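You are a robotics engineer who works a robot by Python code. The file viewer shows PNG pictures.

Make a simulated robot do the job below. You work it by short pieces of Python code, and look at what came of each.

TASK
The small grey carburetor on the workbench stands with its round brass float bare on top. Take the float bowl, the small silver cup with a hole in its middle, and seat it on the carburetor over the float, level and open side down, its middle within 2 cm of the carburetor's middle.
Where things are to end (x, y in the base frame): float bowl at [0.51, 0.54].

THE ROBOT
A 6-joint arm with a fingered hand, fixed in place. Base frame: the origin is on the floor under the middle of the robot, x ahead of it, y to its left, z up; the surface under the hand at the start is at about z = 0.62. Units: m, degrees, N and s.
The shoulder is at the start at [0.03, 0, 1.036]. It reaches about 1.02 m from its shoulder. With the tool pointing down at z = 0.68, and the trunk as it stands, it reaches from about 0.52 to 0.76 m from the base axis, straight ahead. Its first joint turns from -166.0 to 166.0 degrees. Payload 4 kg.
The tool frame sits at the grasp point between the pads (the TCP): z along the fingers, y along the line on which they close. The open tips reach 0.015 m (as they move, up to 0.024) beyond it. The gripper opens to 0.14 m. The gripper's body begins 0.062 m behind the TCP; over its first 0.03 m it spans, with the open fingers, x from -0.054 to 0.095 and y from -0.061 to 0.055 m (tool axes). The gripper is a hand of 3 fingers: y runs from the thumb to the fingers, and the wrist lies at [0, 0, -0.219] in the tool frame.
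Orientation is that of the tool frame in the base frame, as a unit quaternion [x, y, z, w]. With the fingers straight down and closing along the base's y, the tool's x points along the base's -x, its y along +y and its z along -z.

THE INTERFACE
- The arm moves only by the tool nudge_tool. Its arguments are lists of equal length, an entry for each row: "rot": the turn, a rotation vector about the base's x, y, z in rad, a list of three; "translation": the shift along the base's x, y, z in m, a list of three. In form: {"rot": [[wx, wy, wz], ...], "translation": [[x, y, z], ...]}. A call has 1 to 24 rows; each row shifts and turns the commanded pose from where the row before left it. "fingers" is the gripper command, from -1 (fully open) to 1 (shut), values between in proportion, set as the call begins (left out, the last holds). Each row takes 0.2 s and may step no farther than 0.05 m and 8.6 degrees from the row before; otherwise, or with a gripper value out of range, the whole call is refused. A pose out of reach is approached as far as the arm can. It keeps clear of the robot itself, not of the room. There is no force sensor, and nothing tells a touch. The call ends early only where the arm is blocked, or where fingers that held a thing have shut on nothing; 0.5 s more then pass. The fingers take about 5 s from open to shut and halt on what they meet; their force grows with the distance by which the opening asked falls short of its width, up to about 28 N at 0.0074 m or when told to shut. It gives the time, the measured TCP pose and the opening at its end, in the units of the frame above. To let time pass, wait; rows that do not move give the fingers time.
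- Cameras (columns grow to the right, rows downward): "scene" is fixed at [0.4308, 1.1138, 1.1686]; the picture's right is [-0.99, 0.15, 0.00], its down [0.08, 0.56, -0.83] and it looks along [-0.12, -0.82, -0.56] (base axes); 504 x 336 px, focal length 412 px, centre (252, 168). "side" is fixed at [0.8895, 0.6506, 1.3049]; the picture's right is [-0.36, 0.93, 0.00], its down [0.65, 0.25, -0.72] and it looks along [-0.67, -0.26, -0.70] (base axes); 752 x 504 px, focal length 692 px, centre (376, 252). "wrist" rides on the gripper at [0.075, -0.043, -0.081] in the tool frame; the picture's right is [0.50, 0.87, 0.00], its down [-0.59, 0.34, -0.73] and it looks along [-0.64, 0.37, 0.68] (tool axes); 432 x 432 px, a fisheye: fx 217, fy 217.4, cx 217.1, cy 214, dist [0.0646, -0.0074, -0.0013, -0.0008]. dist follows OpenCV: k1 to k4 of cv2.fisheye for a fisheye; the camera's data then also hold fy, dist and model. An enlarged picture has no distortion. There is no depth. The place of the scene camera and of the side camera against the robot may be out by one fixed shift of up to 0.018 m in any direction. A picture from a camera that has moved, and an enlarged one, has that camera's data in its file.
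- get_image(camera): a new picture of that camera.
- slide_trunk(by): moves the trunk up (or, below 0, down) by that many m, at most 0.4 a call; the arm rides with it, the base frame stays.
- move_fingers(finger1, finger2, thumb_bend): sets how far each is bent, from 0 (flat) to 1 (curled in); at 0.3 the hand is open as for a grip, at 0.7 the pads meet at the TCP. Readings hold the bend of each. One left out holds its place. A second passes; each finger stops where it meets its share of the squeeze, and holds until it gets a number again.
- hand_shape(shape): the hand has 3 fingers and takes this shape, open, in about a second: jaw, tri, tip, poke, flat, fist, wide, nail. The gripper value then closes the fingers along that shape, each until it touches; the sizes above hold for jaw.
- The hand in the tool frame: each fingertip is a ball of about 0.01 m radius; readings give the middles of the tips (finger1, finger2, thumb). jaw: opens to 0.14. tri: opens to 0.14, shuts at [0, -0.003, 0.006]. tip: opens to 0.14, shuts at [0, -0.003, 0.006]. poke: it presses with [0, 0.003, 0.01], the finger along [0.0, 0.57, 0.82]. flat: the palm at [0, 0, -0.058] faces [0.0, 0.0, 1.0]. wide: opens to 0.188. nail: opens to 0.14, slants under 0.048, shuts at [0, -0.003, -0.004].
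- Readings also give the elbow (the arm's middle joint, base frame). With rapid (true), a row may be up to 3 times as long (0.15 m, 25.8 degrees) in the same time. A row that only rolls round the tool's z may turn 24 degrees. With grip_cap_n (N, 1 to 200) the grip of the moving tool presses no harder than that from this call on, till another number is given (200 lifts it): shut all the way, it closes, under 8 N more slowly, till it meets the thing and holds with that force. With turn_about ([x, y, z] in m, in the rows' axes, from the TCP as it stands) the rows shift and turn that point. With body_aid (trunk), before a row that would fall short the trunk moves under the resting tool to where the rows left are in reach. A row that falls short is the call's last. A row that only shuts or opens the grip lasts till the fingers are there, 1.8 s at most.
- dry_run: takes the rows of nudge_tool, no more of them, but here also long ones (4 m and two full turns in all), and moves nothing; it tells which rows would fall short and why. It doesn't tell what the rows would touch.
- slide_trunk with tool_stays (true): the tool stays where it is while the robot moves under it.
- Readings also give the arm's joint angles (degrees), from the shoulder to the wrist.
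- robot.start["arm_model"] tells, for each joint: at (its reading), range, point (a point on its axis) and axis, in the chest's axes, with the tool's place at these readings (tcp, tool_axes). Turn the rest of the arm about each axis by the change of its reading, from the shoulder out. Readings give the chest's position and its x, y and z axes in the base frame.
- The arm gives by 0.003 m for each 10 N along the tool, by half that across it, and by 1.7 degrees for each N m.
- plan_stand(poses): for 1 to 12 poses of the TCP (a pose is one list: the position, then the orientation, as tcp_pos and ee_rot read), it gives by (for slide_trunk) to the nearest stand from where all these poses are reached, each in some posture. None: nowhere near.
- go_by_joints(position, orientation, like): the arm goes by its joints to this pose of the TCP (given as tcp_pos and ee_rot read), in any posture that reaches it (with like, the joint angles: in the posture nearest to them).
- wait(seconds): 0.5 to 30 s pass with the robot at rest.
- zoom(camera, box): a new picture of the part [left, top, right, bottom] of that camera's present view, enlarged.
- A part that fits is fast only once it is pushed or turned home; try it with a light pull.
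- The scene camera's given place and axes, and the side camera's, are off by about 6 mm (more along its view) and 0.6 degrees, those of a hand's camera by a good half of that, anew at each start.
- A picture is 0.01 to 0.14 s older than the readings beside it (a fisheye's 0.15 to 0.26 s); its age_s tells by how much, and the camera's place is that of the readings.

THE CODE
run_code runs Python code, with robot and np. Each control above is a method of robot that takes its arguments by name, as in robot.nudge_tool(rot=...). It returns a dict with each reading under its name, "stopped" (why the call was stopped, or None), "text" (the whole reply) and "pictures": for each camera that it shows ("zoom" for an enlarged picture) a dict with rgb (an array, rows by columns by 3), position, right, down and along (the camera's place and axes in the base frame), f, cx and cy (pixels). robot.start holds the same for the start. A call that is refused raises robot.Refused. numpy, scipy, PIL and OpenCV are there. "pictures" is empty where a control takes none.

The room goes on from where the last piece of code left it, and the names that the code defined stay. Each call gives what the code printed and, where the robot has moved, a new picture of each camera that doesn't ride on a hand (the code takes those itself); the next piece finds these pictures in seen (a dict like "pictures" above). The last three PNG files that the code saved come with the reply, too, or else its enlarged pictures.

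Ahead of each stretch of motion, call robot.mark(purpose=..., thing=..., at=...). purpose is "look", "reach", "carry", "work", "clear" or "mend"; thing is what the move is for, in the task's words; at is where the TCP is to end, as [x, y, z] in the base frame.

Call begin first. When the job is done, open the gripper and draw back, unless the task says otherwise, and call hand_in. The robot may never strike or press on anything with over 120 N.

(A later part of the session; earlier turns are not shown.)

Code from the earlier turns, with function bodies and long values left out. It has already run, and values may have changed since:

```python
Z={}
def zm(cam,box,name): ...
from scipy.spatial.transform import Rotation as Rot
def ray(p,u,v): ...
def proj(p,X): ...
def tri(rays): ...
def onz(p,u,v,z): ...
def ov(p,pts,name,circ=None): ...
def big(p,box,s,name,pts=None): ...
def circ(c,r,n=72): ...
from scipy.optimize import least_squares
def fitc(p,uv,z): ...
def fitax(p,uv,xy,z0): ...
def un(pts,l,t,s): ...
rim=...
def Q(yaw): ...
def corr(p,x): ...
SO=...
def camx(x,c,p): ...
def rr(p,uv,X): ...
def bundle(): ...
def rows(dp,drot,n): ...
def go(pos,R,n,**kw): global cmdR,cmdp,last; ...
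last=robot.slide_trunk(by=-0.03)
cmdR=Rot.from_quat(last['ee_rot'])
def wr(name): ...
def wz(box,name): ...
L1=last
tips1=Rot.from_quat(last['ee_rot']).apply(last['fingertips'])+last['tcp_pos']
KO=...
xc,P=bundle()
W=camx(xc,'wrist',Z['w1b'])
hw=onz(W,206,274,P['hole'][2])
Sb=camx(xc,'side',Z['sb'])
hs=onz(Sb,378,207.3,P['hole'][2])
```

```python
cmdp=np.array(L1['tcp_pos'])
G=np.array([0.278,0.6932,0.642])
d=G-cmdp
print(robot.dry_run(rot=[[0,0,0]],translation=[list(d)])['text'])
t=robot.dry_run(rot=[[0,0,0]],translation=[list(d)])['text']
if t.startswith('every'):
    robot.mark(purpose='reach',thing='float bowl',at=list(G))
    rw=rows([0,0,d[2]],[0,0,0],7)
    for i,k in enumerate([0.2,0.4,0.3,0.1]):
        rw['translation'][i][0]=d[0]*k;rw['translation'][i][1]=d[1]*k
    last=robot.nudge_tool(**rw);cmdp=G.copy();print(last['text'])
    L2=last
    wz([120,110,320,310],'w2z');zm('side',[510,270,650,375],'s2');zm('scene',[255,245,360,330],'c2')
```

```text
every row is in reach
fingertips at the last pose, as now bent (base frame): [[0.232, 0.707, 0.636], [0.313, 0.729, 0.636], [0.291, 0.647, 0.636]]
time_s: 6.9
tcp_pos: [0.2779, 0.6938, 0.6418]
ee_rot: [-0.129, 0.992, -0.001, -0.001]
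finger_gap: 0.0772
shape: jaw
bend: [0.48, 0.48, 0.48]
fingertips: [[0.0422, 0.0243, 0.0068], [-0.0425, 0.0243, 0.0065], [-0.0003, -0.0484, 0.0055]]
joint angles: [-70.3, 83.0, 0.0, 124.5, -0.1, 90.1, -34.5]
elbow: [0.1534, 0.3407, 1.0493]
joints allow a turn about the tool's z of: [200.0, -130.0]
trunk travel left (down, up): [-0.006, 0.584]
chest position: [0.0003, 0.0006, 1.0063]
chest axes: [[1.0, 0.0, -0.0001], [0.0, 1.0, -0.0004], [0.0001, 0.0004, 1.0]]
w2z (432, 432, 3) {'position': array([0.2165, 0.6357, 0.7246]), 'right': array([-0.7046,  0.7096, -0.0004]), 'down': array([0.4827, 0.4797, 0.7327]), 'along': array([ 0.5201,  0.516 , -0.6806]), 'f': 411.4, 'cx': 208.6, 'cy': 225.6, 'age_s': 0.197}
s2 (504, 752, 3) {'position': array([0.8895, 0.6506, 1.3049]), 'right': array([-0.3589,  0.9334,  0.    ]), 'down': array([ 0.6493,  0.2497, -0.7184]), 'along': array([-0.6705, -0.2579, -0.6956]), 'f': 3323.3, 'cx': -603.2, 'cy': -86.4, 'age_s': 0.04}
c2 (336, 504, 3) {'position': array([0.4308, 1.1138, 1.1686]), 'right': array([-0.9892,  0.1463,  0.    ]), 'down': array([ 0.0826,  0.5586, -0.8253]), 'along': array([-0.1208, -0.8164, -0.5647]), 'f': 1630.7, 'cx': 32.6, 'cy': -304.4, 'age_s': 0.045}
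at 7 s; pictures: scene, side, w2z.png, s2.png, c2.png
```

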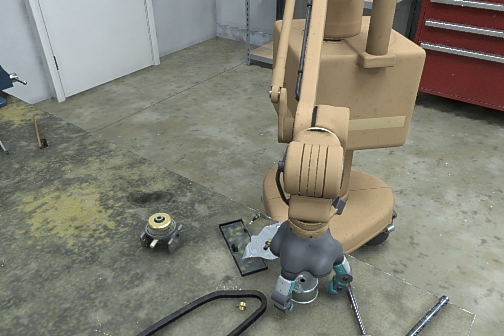

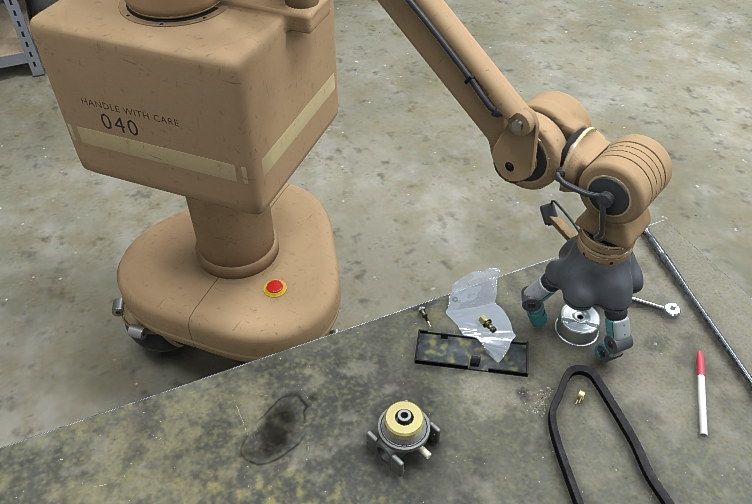

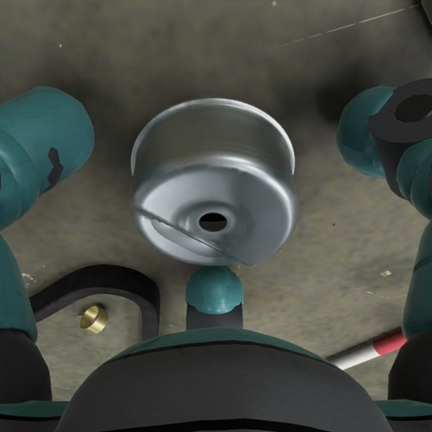

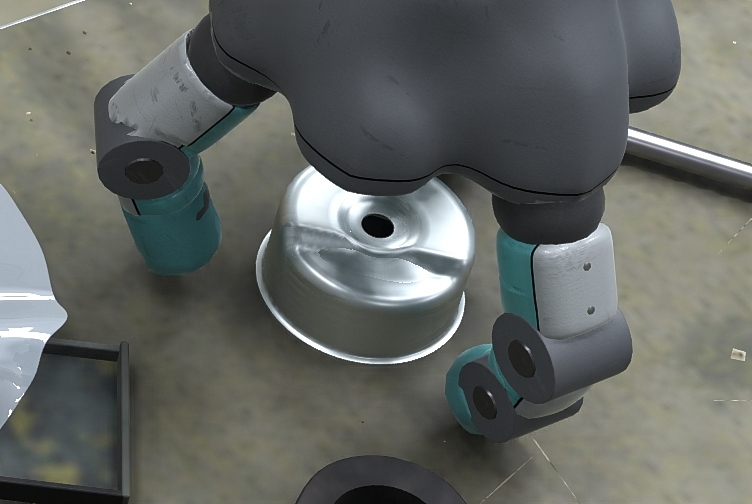

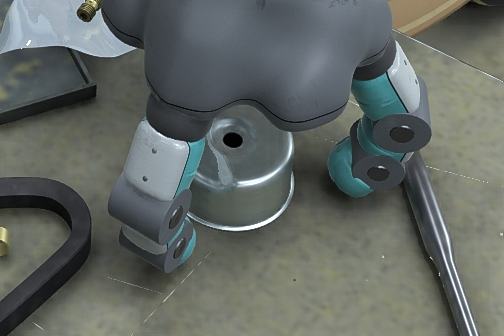

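```python
robot.mark(purpose='reach',thing='float bowl',at=list(G))
last=robot.nudge_tool(rot=[[0,0,0]],translation=[[0,0,0]],fingers=1,grip_cap_n=10);print(last['text'])
L3=last
wz([120,110,320,310],'w3z');zm('side',[510,270,650,375],'s3');zm('scene',[255,245,360,330],'c3')
```

```text
time_s: 8.9
tcp_pos: [0.2779, 0.6938, 0.6418]
ee_rot: [-0.129, 0.992, -0.001, -0.001]
finger_gap: 0.0448
shape: jaw
bend: [0.57, 0.57, 0.58]
fingertips: [[0.0298, 0.0172, 0.0048], [-0.03, 0.017, 0.0052], [-0.0012, -0.0293, 0.0047]]
joint angles: [-70.3, 83.0, 0.0, 124.5, -0.1, 90.1, -34.5]
elbow: [0.1534, 0.3407, 1.0493]
joints allow a turn about the tool's z of: [200.0, -130.0]
trunk travel left (down, up): [-0.006, 0.584]
chest position: [0.0004, 0.0006, 1.0063]
chest axes: [[1.0, 0.0, -0.0002], [0.0, 1.0, -0.0004], [0.0002, 0.0004, 1.0]]
w3z (432, 432, 3) {'position': array([0.2165, 0.6357, 0.7246]), 'right': array([-0.7046,  0.7096, -0.0004]), 'down': array([0.4828, 0.4797, 0.7326]), 'along': array([ 0.5201,  0.516 , -0.6806]), 'f': 411.4, 'cx': 208.6, 'cy': 225.6, 'age_s': 0.208}
s3 (504, 752, 3) {'position': array([0.8895, 0.6506, 1.3049]), 'right': array([-0.3589,  0.9334,  0.    ]), 'down': array([ 0.6493,  0.2497, -0.7184]), 'along': array([-0.6705, -0.2579, -0.6956]), 'f': 3323.3, 'cx': -603.2, 'cy': -86.4, 'age_s': 0.018}
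c3 (336, 504, 3) {'position': array([0.4308, 1.1138, 1.1686]), 'right': array([-0.9892,  0.1463,  0.    ]), 'down': array([ 0.0826,  0.5586, -0.8253]), 'along': array([-0.1208, -0.8164, -0.5647]), 'f': 1630.7, 'cx': 32.6, 'cy': -304.4, 'age_s': 0.023}
at 9 s; pictures: scene, side, w3z.png, s3.png, c3.png
```

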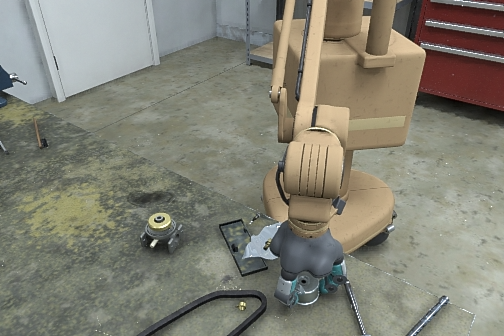

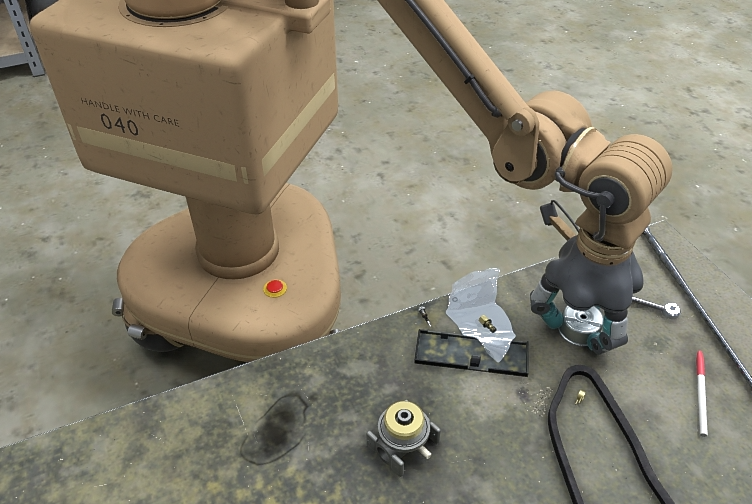

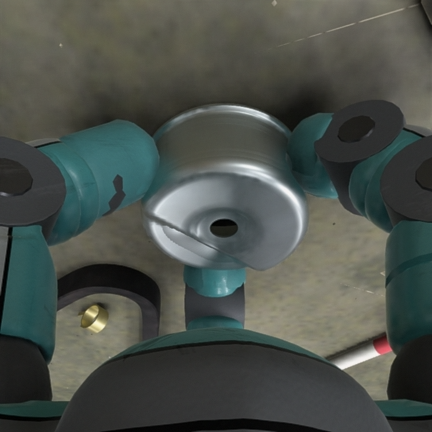

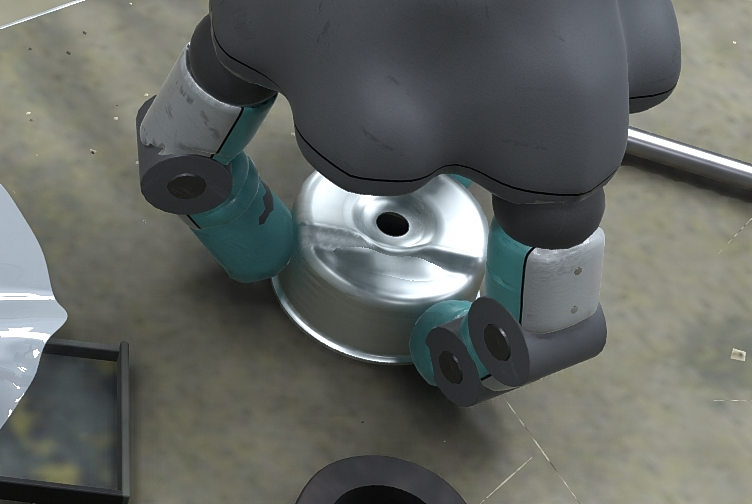

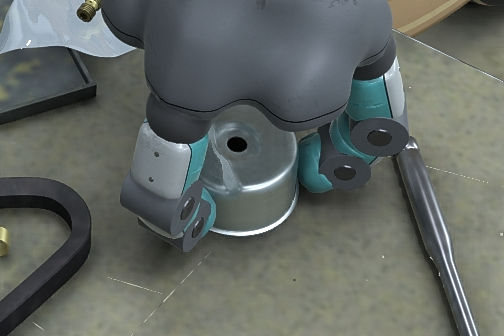

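```python
SO['hole'].append(('wrist',Z['w2z'],(213,222)))
SO['hole3']=[('wrist',Z['w3z'],(223.5,228)),('side',Z['s3'],(392.5,224)),('scene',Z['c3'],(237,144.5))]
xc,P=bundle()
R3=Rot.from_quat(L3['ee_rot'])
ht=R3.inv().apply(P['hole3']-L3['tcp_pos']);print('hole in tool',ht)
Rn=Q(25)
H=np.r_[P['post'][:2]-Rn.apply(ht)[:2],0.710];print(H)
# smooth bezier: up, across, level off
n=16;t=(1-np.cos(np.pi*np.linspace(0,1,n+1)))/2
c0=cmdp.copy();c1=c0+[0,0,0.085];c2=c0+[0,0,0.085];c3=H+[0,0,0.02];c4=H
from math import comb
pts=sum(comb(4,k)*((1-t)**(4-k)*t**k)[:,None]*c for k,c in enumerate([c0,c1,c2,c3,c4]))
tr=np.diff(pts,axis=0);fr=np.linalg.norm(tr[:,:2],axis=1);fr/=fr.sum()
dr=(Rn*cmdR.inv()).as_rotvec()
rw=dict(translation=tr.tolist(),rot=(fr[:,None]*dr).tolist())
print(np.linalg.norm(tr,axis=1).max());t_=robot.dry_run(**rw)['text'];print(t_)
if t_.startswith('every'):
    robot.mark(purpose='carry',thing='float bowl',at=[float(H[0]),float(H[1]),0.678])
    last=robot.nudge_tool(**rw);cmdp=H.copy();cmdR=Rn;print(last['text']);L4=last
    wz([130,90,310,270],'w4z');zm('side',[350,375,460,485],'s4');zm('scene',[125,180,195,250],'c4')
```

```text
cost 12.324878713555064 [[-0.0003  0.0009 -0.0039]
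 [-0.0008 -0.0041  0.0014]
 [-0.0015  0.0024  0.0026]
 [-0.0038  0.0024  0.0009]
 [-0.0046  0.0084 -0.0034]
 [-0.0004 -0.0028 -0.002 ]
 [ 0.0002 -0.0032  0.0059]]
hole [0.2781 0.6935 0.6456] [0.0007 0.0007 0.0009]
post [0.5069 0.5442 0.6778] [0.0008 0.0008 0.0009]
pipe [0.5227 0.5779 0.6429] [0.001  0.001  0.0012]
sp1 [0.2649 0.7446 0.6215] [0.0008 0.0009 0.0012]
sp2 [0.322  0.7016 0.6211] [0.0007 0.0007 0.001 ]
hole3 [0.2772 0.697  0.6467] [0.0007 0.0007 0.0009]
hole in tool [-0.0002  0.0033 -0.005 ]
[0.5082 0.5411 0.71  ]
0.04564141025256401
every row is in reach
fingertips at the last pose, as now bent (base frame): [[0.474, 0.545, 0.705], [0.529, 0.57, 0.705], [0.521, 0.515, 0.705]]
time_s: 12.6
tcp_pos: [0.5085, 0.5432, 0.7084]
ee_rot: [-0.216, 0.976, -0.003, 0.0]
finger_gap: 0.0448
shape: jaw
bend: [0.57, 0.57, 0.58]
fingertips: [[0.0298, 0.0172, 0.0048], [-0.03, 0.017, 0.0052], [-0.0012, -0.0293, 0.0047]]
joint angles: [-48.6, 72.3, 0.0, 124.3, -0.2, 90.1, -66.3]
elbow: [0.2594, 0.2599, 1.1173]
joints allow a turn about the tool's z of: [230.0, -100.0]
trunk travel left (down, up): [-0.006, 0.584]
chest position: [0.0005, 0.0006, 1.0063]
chest axes: [[1.0, 0.0, -0.0003], [0.0, 1.0, -0.0004], [0.0003, 0.0004, 1.0]]
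w4z (432, 432, 3) {'position': array([0.4592, 0.4731, 0.7908]), 'right': array([-0.8184,  0.5747, -0.0042]), 'down': array([0.389 , 0.5594, 0.7319]), 'along': array([ 0.423 ,  0.5974, -0.6814]), 'f': 449.0, 'cx': 208.0, 'cy': 302.7, 'age_s': 0.216}
s4 (504, 752, 3) {'position': array([0.8895, 0.6506, 1.3049]), 'right': array([-0.3589,  0.9334,  0.    ]), 'down': array([ 0.6493,  0.2497, -0.7184]), 'along': array([-0.6705, -0.2579, -0.6956]), 'f': 3172.3, 'cx': 243.1, 'cy': -563.6, 'age_s': 0.026}
c4 (336, 504, 3) {'position': array([0.4308, 1.1138, 1.1686]), 'right': array([-0.9892,  0.1463,  0.    ]), 'down': array([ 0.0826,  0.5586, -0.8253]), 'along': array([-0.1208, -0.8164, -0.5647]), 'f': 1980.1, 'cx': 693.6, 'cy': -57.6, 'age_s': 0.031}
at 13 s; pictures: scene, side, w4z.png, s4.png, c4.png
```

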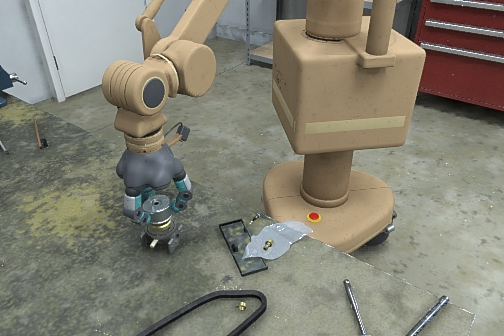

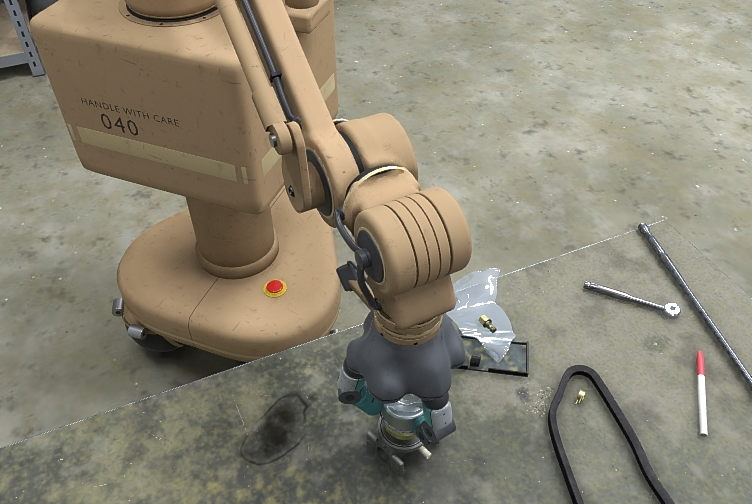

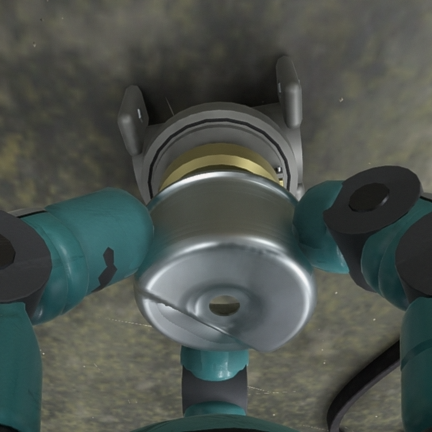

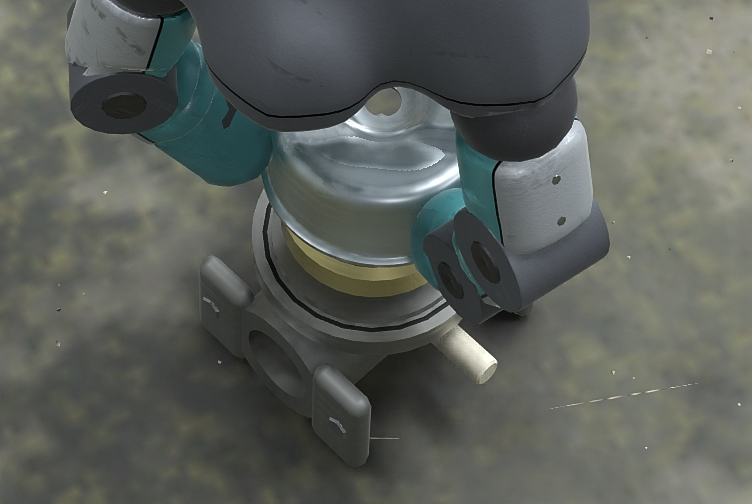

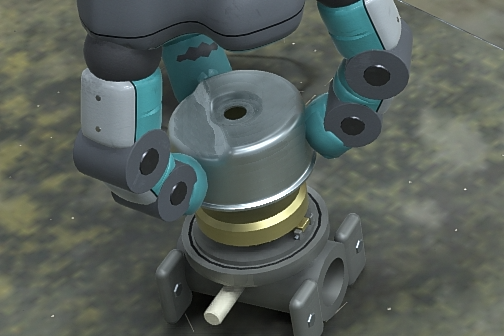

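```python
S4=camx(xc,'side',Z['s4']);C4=camx(xc,'scene',Z['c4']);W4=camx(xc,'wrist',Z['w4z'])
h4,e=tri([ray(S4,383,101),ray(C4,235,113)]);print(h4,e)
post2,e=tri([ray(camx(xc,'side',Z['sc']),373.3,126.7),ray(camx(xc,'scene',Z['cc']),247,100)]);print(post2,e)
print(tri([ray(S4,383,101),ray(C4,235,113),ray(W4,224,305.5)]))
print('from arm',Rot.from_quat(L4['ee_rot']).apply(ht)+L4['tcp_pos'])
pts=np.vstack([circ(h4,0.0042,16),circ(h4-[0,0,0.0232],0.0266),circ(post2-[0,0,0.0212],0.0246)])
big(S4,[230,70,500,370],3,'a.png',pts);big(C4,[150,55,350,295],4,'b.png',pts);big(W4,[115,85,335,360],3,'c.png',pts)
```

```text
[0.5073 0.5454 0.712 ] [np.float64(1.7026988705563947e-06), np.float64(1.7026988706376129e-06)]
[0.5069 0.5441 0.678 ] [np.float64(4.0695339528093096e-05), np.float64(4.069533952820322e-05)]
(array([0.5078, 0.5451, 0.7122]), [np.float64(0.0005146314389843241), np.float64(0.0006166888360664713), np.float64(0.0010150667155504767)])
from arm [0.5073 0.5463 0.7133]
at 13 s; pictures: a.png, b.png, c.png
```

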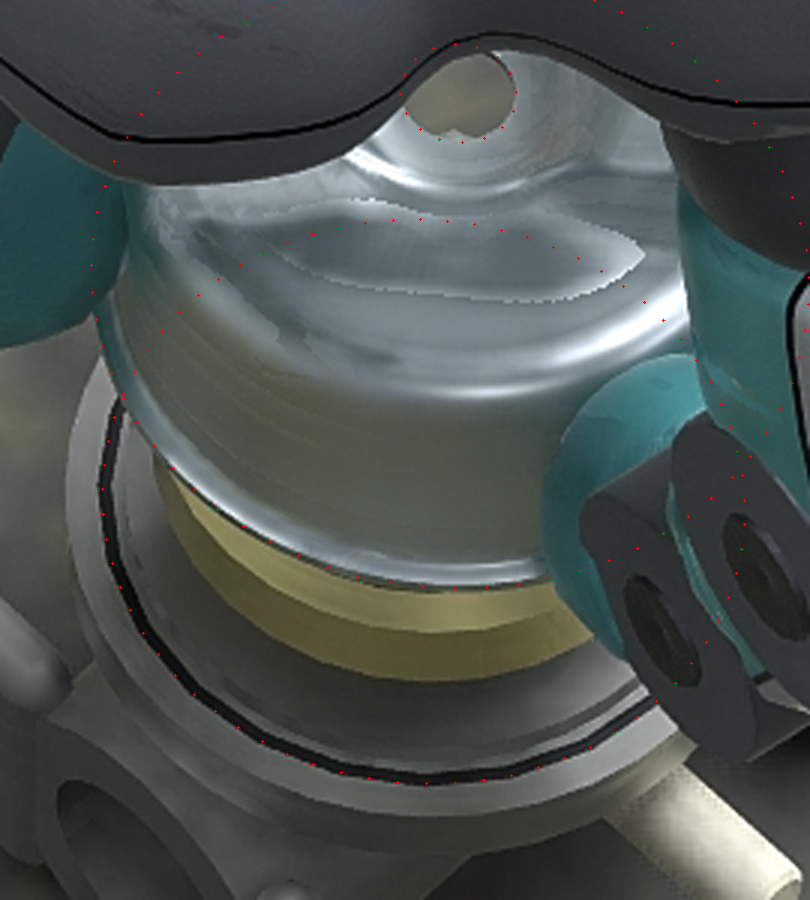

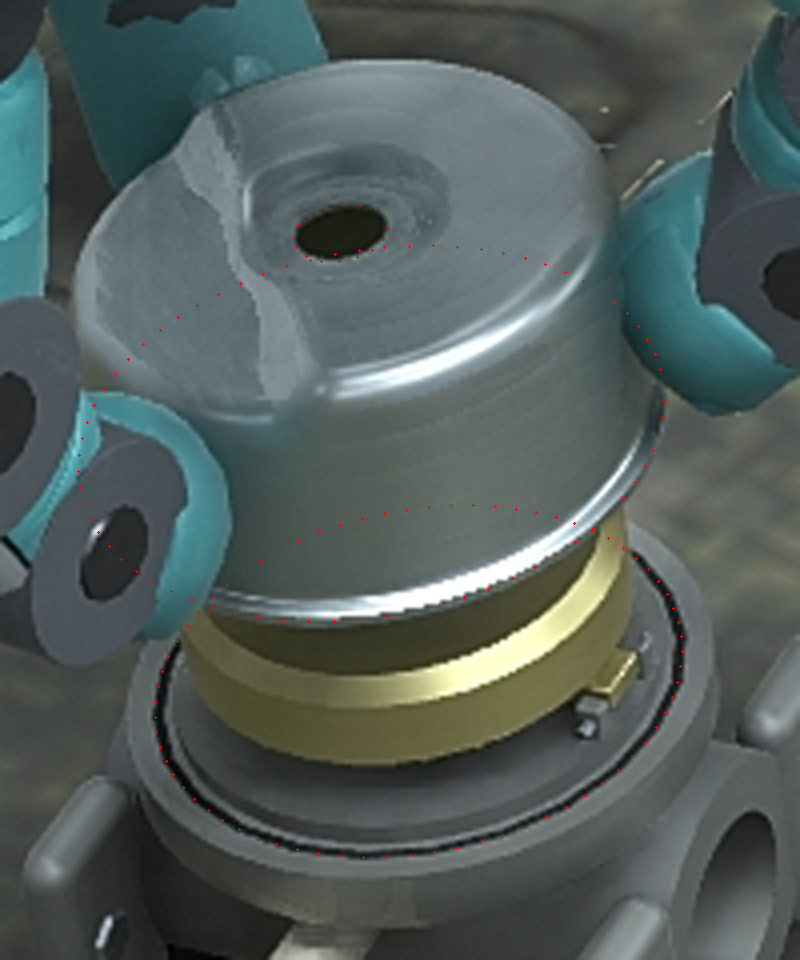

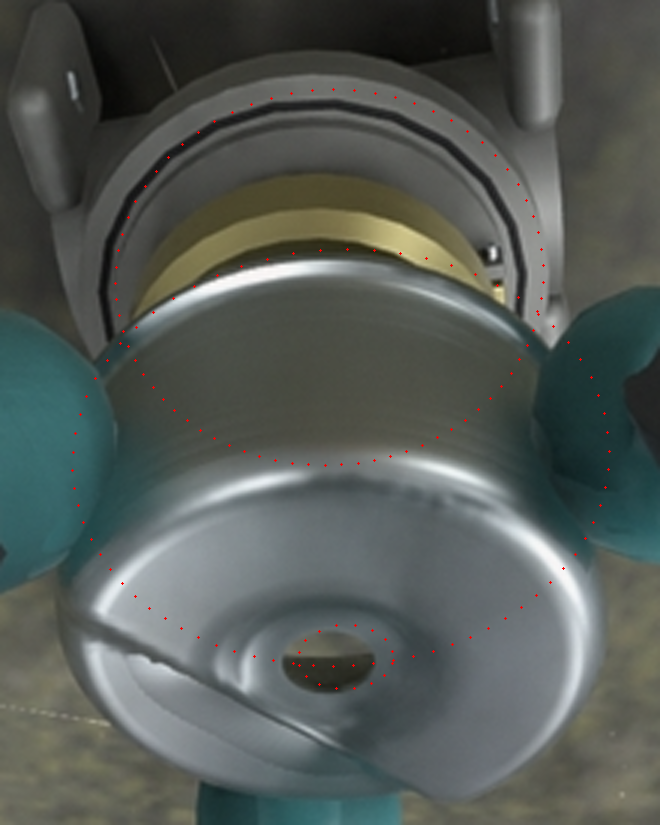

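```python
d=np.array([-0.0003,-0.0013,-0.027])
robot.mark(purpose='carry',thing='float bowl',at=list(map(float,np.array(L4['tcp_pos'])+[d[0],d[1],-0.032])))
rw=rows([0,0,d[2]],[0,0,0],7)
for i,k in enumerate([0.5,0.5]):
    rw['translation'][i][0]=d[0]*k;rw['translation'][i][1]=d[1]*k
last=robot.nudge_tool(**rw);cmdp=cmdp+d;print(last['text']);L5=last
wz([130,90,310,270],'w5z');zm('side',[350,375,460,485],'s5');zm('scene',[125,180,195,250],'c5')
S5=camx(xc,'side',Z['s5']);C5=camx(xc,'scene',Z['c5']);W5=camx(xc,'wrist',Z['w5z'])
h5=np.r_[post2[:2],h4[2]-0.027]
pts=np.vstack([circ(h5,0.0042,16),circ(h5-[0,0,0.0232],0.0266),circ(post2-[0,0,0.0210],0.0277)])
big(S5,[230,100,500,400],3,'a.png',pts);big(C5,[150,85,350,325],4,'b.png',pts);big(W5,[115,85,335,360],3,'c.png')
```

```text
time_s: 14.3
tcp_pos: [0.5092, 0.5405, 0.6823]
ee_rot: [-0.216, 0.976, -0.003, 0.0]
finger_gap: 0.0448
shape: jaw
bend: [0.57, 0.57, 0.58]
fingertips: [[0.0298, 0.0172, 0.0048], [-0.03, 0.017, 0.0052], [-0.0012, -0.0293, 0.0047]]
joint angles: [-48.6, 75.1, 0.0, 126.3, -0.2, 90.1, -66.4]
elbow: [0.2644, 0.266, 1.0997]
joints allow a turn about the tool's z of: [230.0, -100.0]
trunk travel left (down, up): [-0.006, 0.584]
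chest position: [0.0005, 0.0006, 1.0063]
chest axes: [[1.0, 0.0, -0.0003], [0.0, 1.0, -0.0004], [0.0003, 0.0004, 1.0]]
w5z (432, 432, 3) {'position': array([0.4589, 0.4709, 0.7645]), 'right': array([-0.8191,  0.5736, -0.0031]), 'down': array([0.3886, 0.559 , 0.7325]), 'along': array([ 0.4219,  0.5988, -0.6807]), 'f': 449.0, 'cx': 208.0, 'cy': 302.7, 'age_s': 0.195}
s5 (504, 752, 3) {'position': array([0.8895, 0.6506, 1.3049]), 'right': array([-0.3589,  0.9334,  0.    ]), 'down': array([ 0.6493,  0.2497, -0.7184]), 'along': array([-0.6705, -0.2579, -0.6956]), 'f': 3172.3, 'cx': 243.1, 'cy': -563.6, 'age_s': 0.038}
c5 (336, 504, 3) {'position': array([0.4308, 1.1138, 1.1686]), 'right': array([-0.9892,  0.1463,  0.    ]), 'down': array([ 0.0826,  0.5586, -0.8253]), 'along': array([-0.1208, -0.8164, -0.5647]), 'f': 1980.1, 'cx': 693.6, 'cy': -57.6, 'age_s': 0.043}
at 14 s; pictures: scene, side, a.png, b.png, c.png
```

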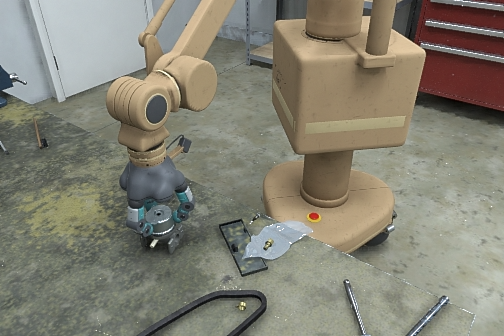

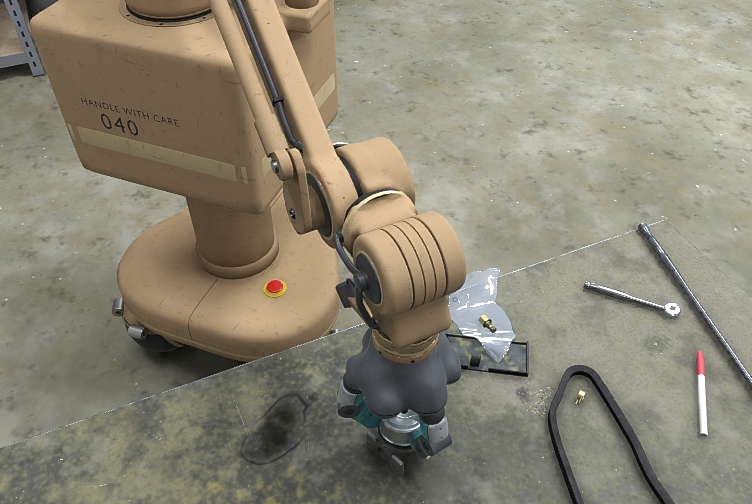

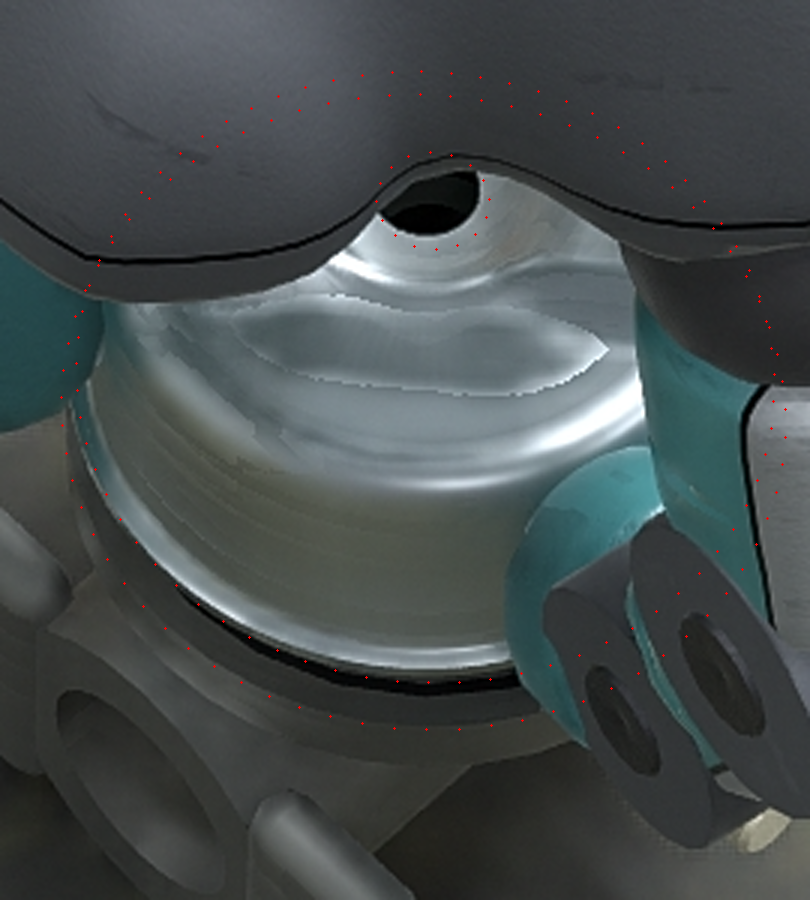

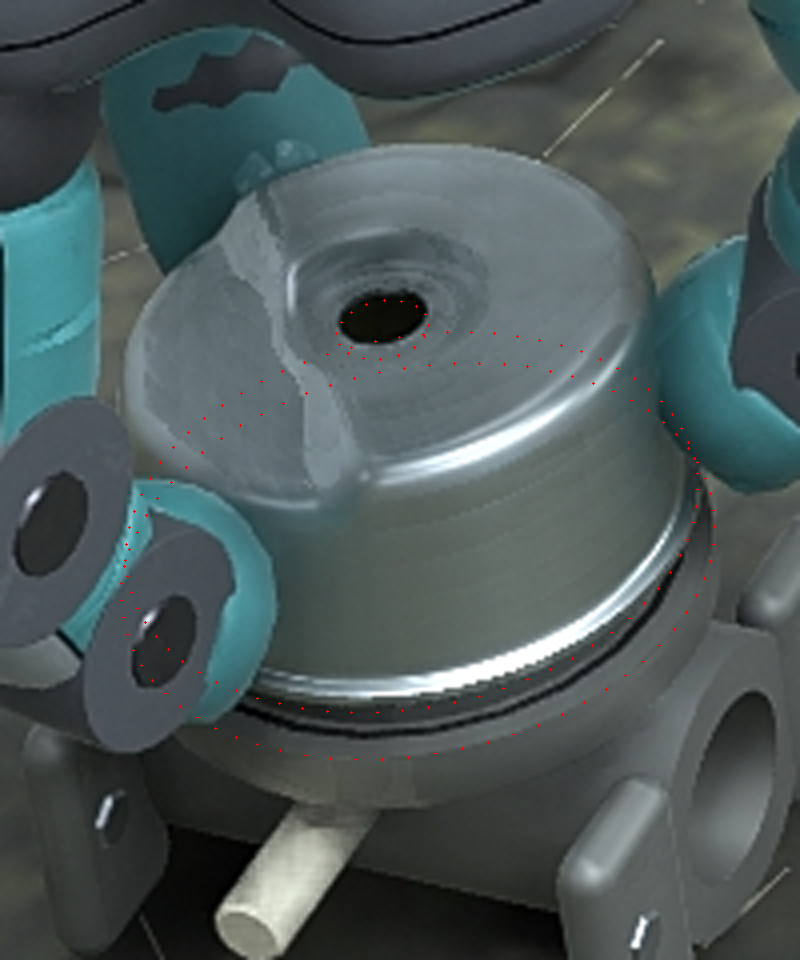

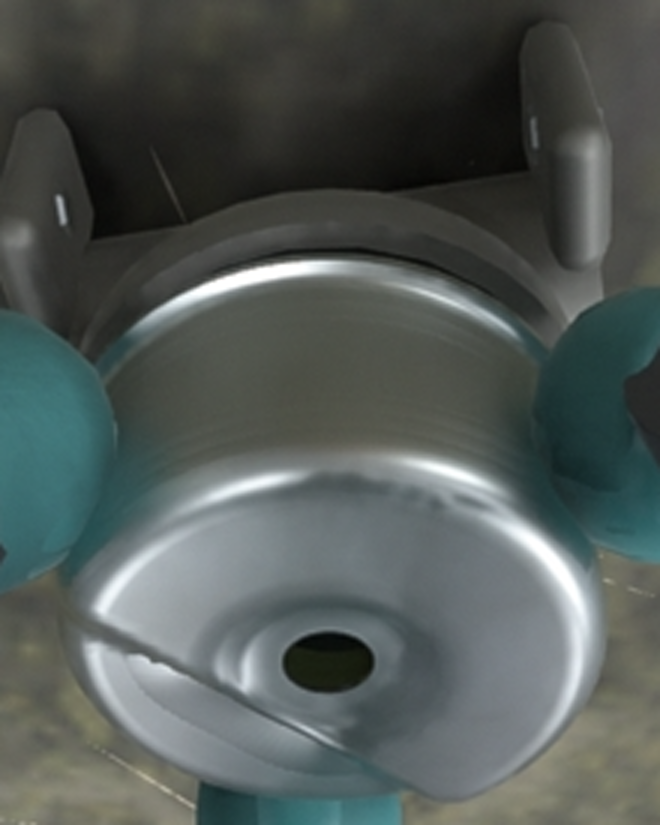

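```python
h5,e=tri([ray(S5,230+427/3,100+189/3),ray(C5,150+383/4,85+318/4)]);print(h5,e,h5-post2)
g=un([(160,718),(177,640),(165,768),(198,808),(247,838),(310,853),(380,854),(455,842),(530,815),(595,780),(648,735),(675,685),(681,637),(665,590)],150,55,4)
print('gasket',fitc(C4,g,post2[2]-0.0212))
rs=un([(78,420),(100,490),(150,558),(220,617),(300,656),(370,672),(435,676),(505,668)],230,100,3)
rc=un([(252,690),(300,697),(370,699),(450,690),(530,665),(600,628),(660,578),(695,520),(703,480)],150,85,4)
def f(q):
    Pp=np.array([onz(S5,u,v,q[2]) for u,v in rs]+[onz(C5,u,v,q[2]) for u,v in rc]);return np.hypot(Pp[:,0]-q[0],Pp[:,1]-q[1])-0.0267
s_=least_squares(f,[*post2[:2],0.66]);print(s_.x,np.abs(s_.fun).max(),s_.x-post2+[0,0,0.021])
```

```text
[0.5067 0.5435 0.6859] [np.float64(1.6517548765085224e-05), np.float64(1.651754876518252e-05)] [-0.0002 -0.0006  0.0079]
gasket (array([0.5071, 0.5438, 0.0246]), np.float64(0.0007200040033480994))
[0.5068 0.5434 0.6626] 0.0004786608458859261 [-0.0001 -0.0007  0.0056]
at 14 s; pictures: none, as the robot has not moved
```

```python
d=np.array([0.0001,0.0005,-0.0068])
robot.mark(purpose='carry',thing='float bowl',at=list(map(float,np.array(L5['tcp_pos'])+d)))
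rw=rows([0,0,d[2]],[0,0,0],4)
rw['translation'][0][0]=d[0];rw['translation'][0][1]=d[1]
last=robot.nudge_tool(**rw);cmdp=cmdp+d;print(last['text']);L6=last
wz([130,90,310,270],'w6z');zm('side',[350,375,460,485],'s6');zm('scene',[125,180,195,250],'c6')
S6=camx(xc,'side',Z['s6']);C6=camx(xc,'scene',Z['c6']);W6=camx(xc,'wrist',Z['w6z'])
h6=post2+[0,0,0.0025]
pts=np.vstack([circ(h6,0.0042,16),circ(h6-[0,0,0.0232],0.0266)])
big(S6,[230,100,500,400],3,'a.png',pts);big(C6,[150,85,350,325],4,'b.png',pts);big(W6,[115,85,335,360],3,'c.png')
```

```text
time_s: 15.2
tcp_pos: [0.5086, 0.541, 0.677]
ee_rot: [-0.216, 0.976, -0.003, 0.0]
finger_gap: 0.0451
shape: jaw
bend: [0.57, 0.57, 0.58]
fingertips: [[0.0298, 0.0172, 0.0048], [-0.0288, 0.0165, 0.0053], [-0.0012, -0.0293, 0.0047]]
joint angles: [-48.6, 75.8, 0.0, 126.5, -0.2, 90.2, -66.4]
elbow: [0.2628, 0.2629, 1.0969]
joints allow a turn about the tool's z of: [230.0, -100.0]
trunk travel left (down, up): [-0.006, 0.584]
chest position: [0.0003, 0.0004, 1.0063]
chest axes: [[1.0, 0.0, 0.0], [0.0, 1.0, -0.0001], [0.0, 0.0001, 1.0]]
w6z (432, 432, 3) {'position': array([0.4578, 0.4723, 0.7599]), 'right': array([-0.82  ,  0.5724, -0.0033]), 'down': array([0.3879, 0.5598, 0.7323]), 'along': array([ 0.4209,  0.5992, -0.681 ]), 'f': 449.0, 'cx': 208.0, 'cy': 302.7, 'age_s': 0.193}
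s6 (504, 752, 3) {'position': array([0.8895, 0.6506, 1.3049]), 'right': array([-0.3589,  0.9334,  0.    ]), 'down': array([ 0.6493,  0.2497, -0.7184]), 'along': array([-0.6705, -0.2579, -0.6956]), 'f': 3172.3, 'cx': 243.1, 'cy': -563.6, 'age_s': 0.036}
c6 (336, 504, 3) {'position': array([0.4308, 1.1138, 1.1686]), 'right': array([-0.9892,  0.1463,  0.    ]), 'down': array([ 0.0826,  0.5586, -0.8253]), 'along': array([-0.1208, -0.8164, -0.5647]), 'f': 1980.1, 'cx': 693.6, 'cy': -57.6, 'age_s': 0.041}
at 15 s; pictures: scene, side, a.png, b.png, c.png
```

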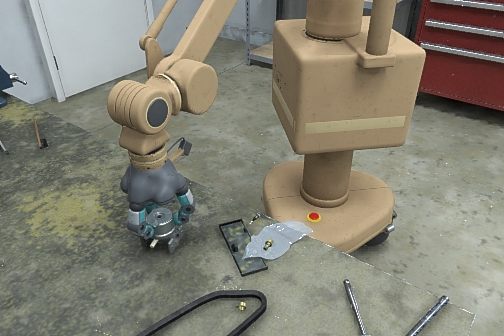

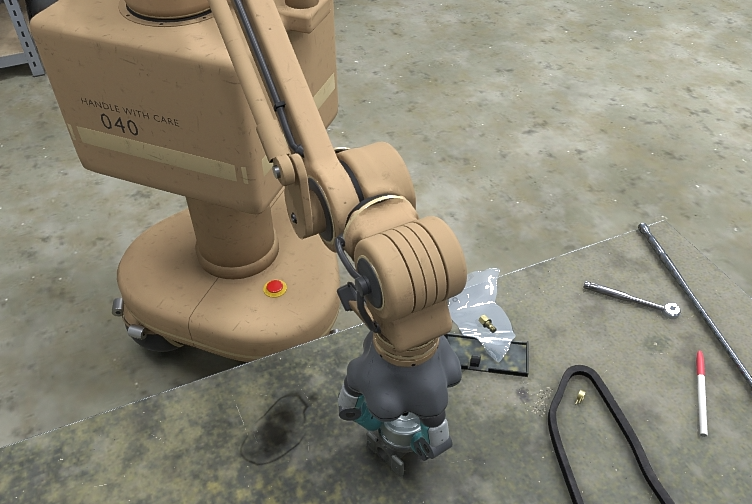

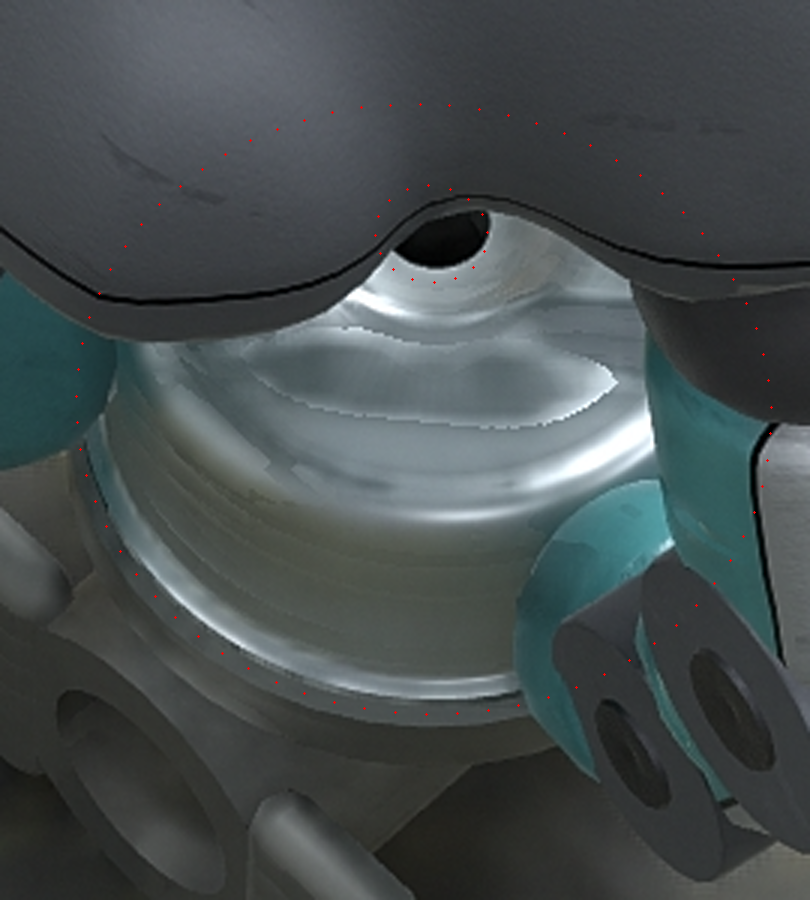

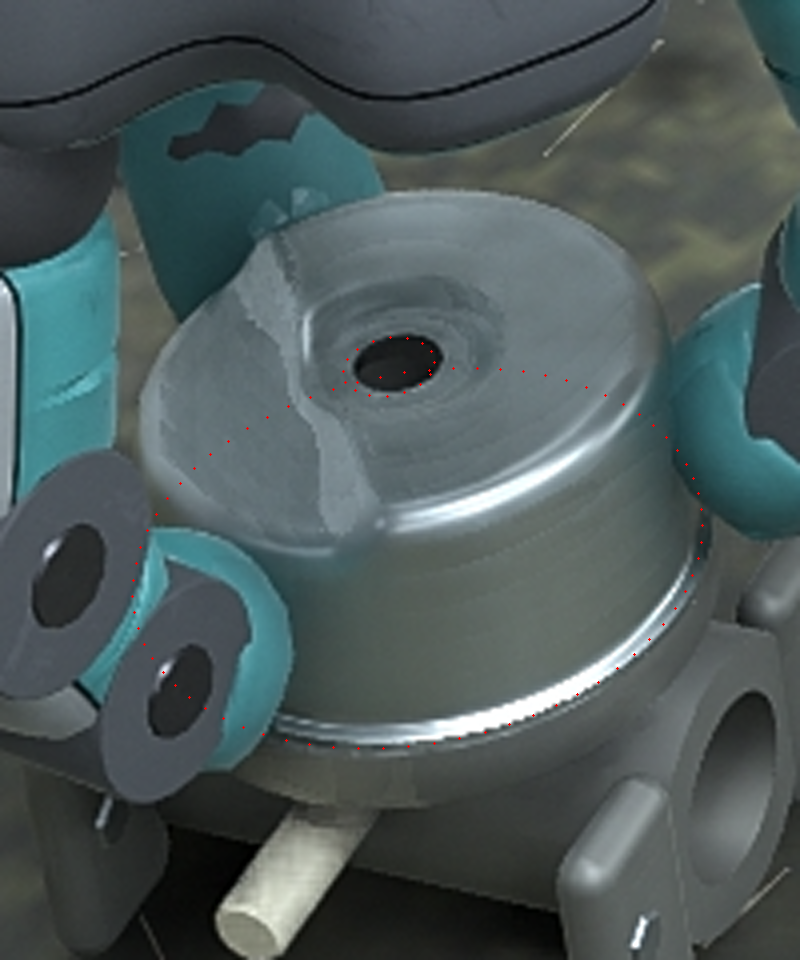

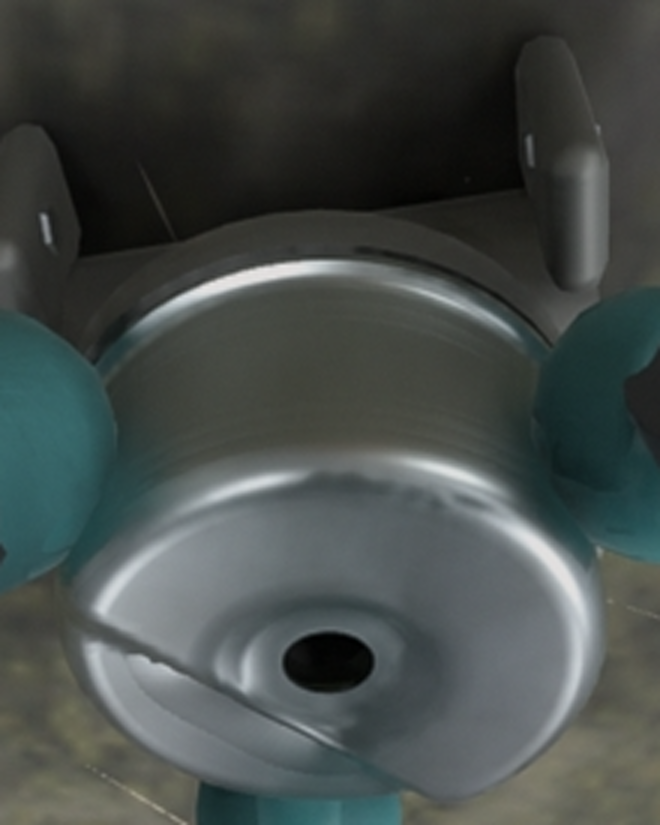

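```python
robot.mark(purpose='clear',thing='float bowl',at=[0.5086,0.541,0.80])
last=robot.nudge_tool(rot=[[0,0,0]],translation=[[0,0,0]],fingers=-0.05);print(last['text'])
if last['finger_gap']>0.065:
    go(cmdp+[0,0,0.125],cmdR,9,fingers=-1)
    zm('side',[355,390,455,490],'s7');zm('scene',[130,200,190,260],'c7');wz([180,80,260,160],'w7z')
```

```text
time_s: 16.7
tcp_pos: [0.5088, 0.5419, 0.6756]
ee_rot: [-0.216, 0.976, -0.003, 0.0]
finger_gap: 0.0736
shape: jaw
bend: [0.49, 0.49, 0.49]
fingertips: [[0.0414, 0.0239, 0.0056], [-0.0407, 0.0241, 0.0051], [0.0004, -0.0469, 0.0062]]
joint angles: [-48.6, 75.9, 0.0, 126.5, -0.2, 90.1, -66.4]
elbow: [0.2638, 0.2637, 1.0946]
joints allow a turn about the tool's z of: [230.0, -100.0]
trunk travel left (down, up): [-0.006, 0.584]
chest position: [0.0005, 0.0005, 1.0063]
chest axes: [[1.0, 0.0, -0.0003], [0.0, 1.0, -0.0003], [0.0003, 0.0003, 1.0]]
time_s: 18.8
tcp_pos: [0.5075, 0.5435, 0.8013]
ee_rot: [-0.216, 0.976, -0.003, 0.0]
finger_gap: 0.1386
shape: jaw
bend: [0.3, 0.3, 0.29]
fingertips: [[0.07, 0.0401, 0.005], [-0.0704, 0.04, 0.004], [-0.0003, -0.0811, 0.0045]]
joint angles: [-48.6, 63.0, 0.0, 116.9, -0.2, 90.1, -66.4]
elbow: [0.2436, 0.244, 1.1727]
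joints allow a turn about the tool's z of: [230.0, -100.0]
trunk travel left (down, up): [-0.006, 0.584]
chest position: [0.0004, 0.0004, 1.0063]
chest axes: [[1.0, 0.0, -0.0002], [0.0, 1.0, -0.0002], [0.0002, 0.0002, 1.0]]
s7 (504, 752, 3) {'position': array([0.8895, 0.6506, 1.3049]), 'right': array([-0.3589,  0.9334,  0.    ]), 'down': array([ 0.6493,  0.2497, -0.7184]), 'along': array([-0.6705, -0.2579, -0.6956]), 'f': 3489.5, 'cx': 229.8, 'cy': -695.5, 'age_s': 0.044}
c7 (336, 504, 3) {'position': array([0.4308, 1.1138, 1.1686]), 'right': array([-0.9892,  0.1463,  0.    ]), 'down': array([ 0.0826,  0.5586, -0.8253]), 'along': array([-0.1208, -0.8164, -0.5647]), 'f': 2310.1, 'cx': 767.2, 'cy': -179.2, 'age_s': 0.049}
w7z (432, 432, 3) {'position': array([0.4584, 0.4742, 0.8837]), 'right': array([-0.8194,  0.5731, -0.0032]), 'down': array([0.3882, 0.5592, 0.7325]), 'along': array([ 0.4217,  0.599 , -0.6807]), 'f': 972.3, 'cx': 200.8, 'cy': 677.4, 'age_s': 0.2}
at 19 s; pictures: scene, side, s7.png, c7.png, w7z.png
```

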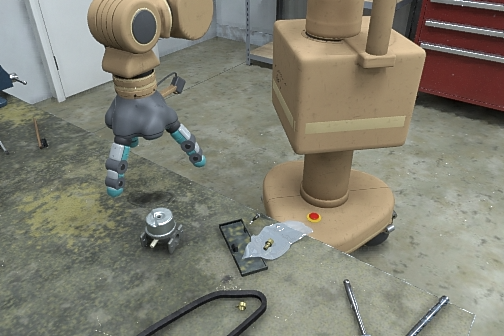

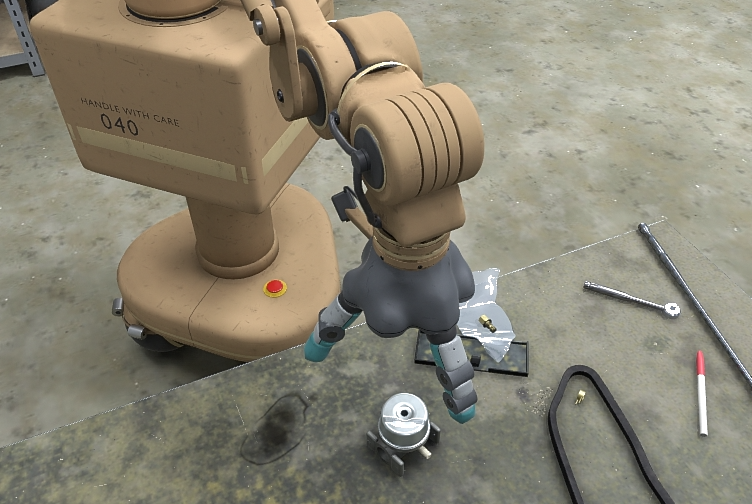

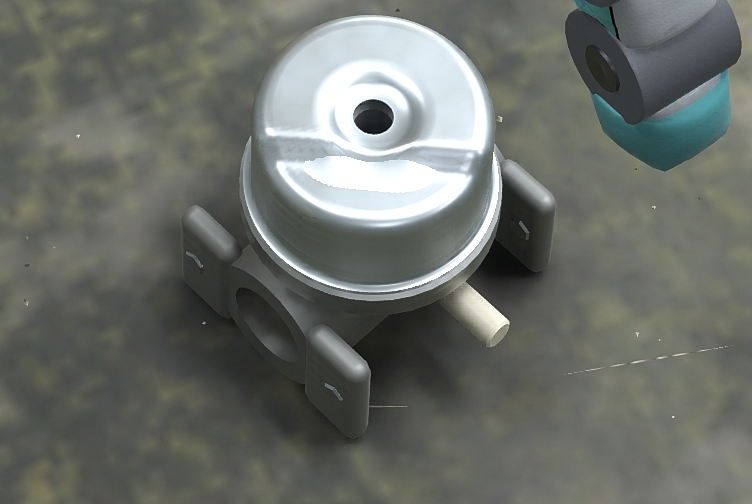

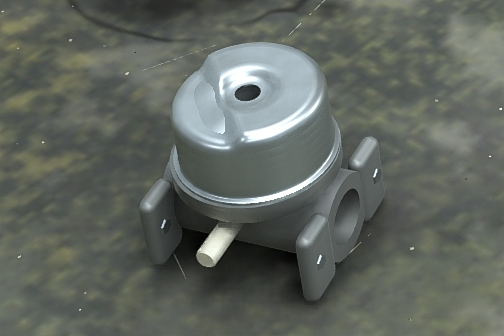

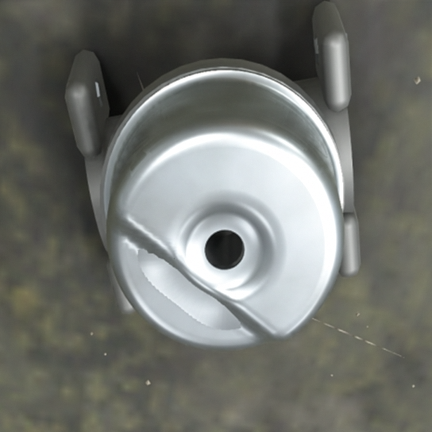

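```python
S7=camx(xc,'side',Z['s7']);C7=camx(xc,'scene',Z['c7'])
h7,e=tri([ray(S7,373,117),ray(C7,247.5,93)]);print(h7,h7-post2,e)
pts=np.vstack([circ(h7,0.0042,16),circ(h7-[0,0,0.0232],0.0266)])
big(S7,[220,10,520,330],3,'a.png',pts);big(C7,[150,35,370,240],4,'b.png',pts)
```

```text
[0.5064 0.5438 0.6807] [-0.0005 -0.0003  0.0027] [np.float64(6.938737978635626e-05), np.float64(6.938737978624867e-05)]
at 19 s; pictures: a.png, b.png
```

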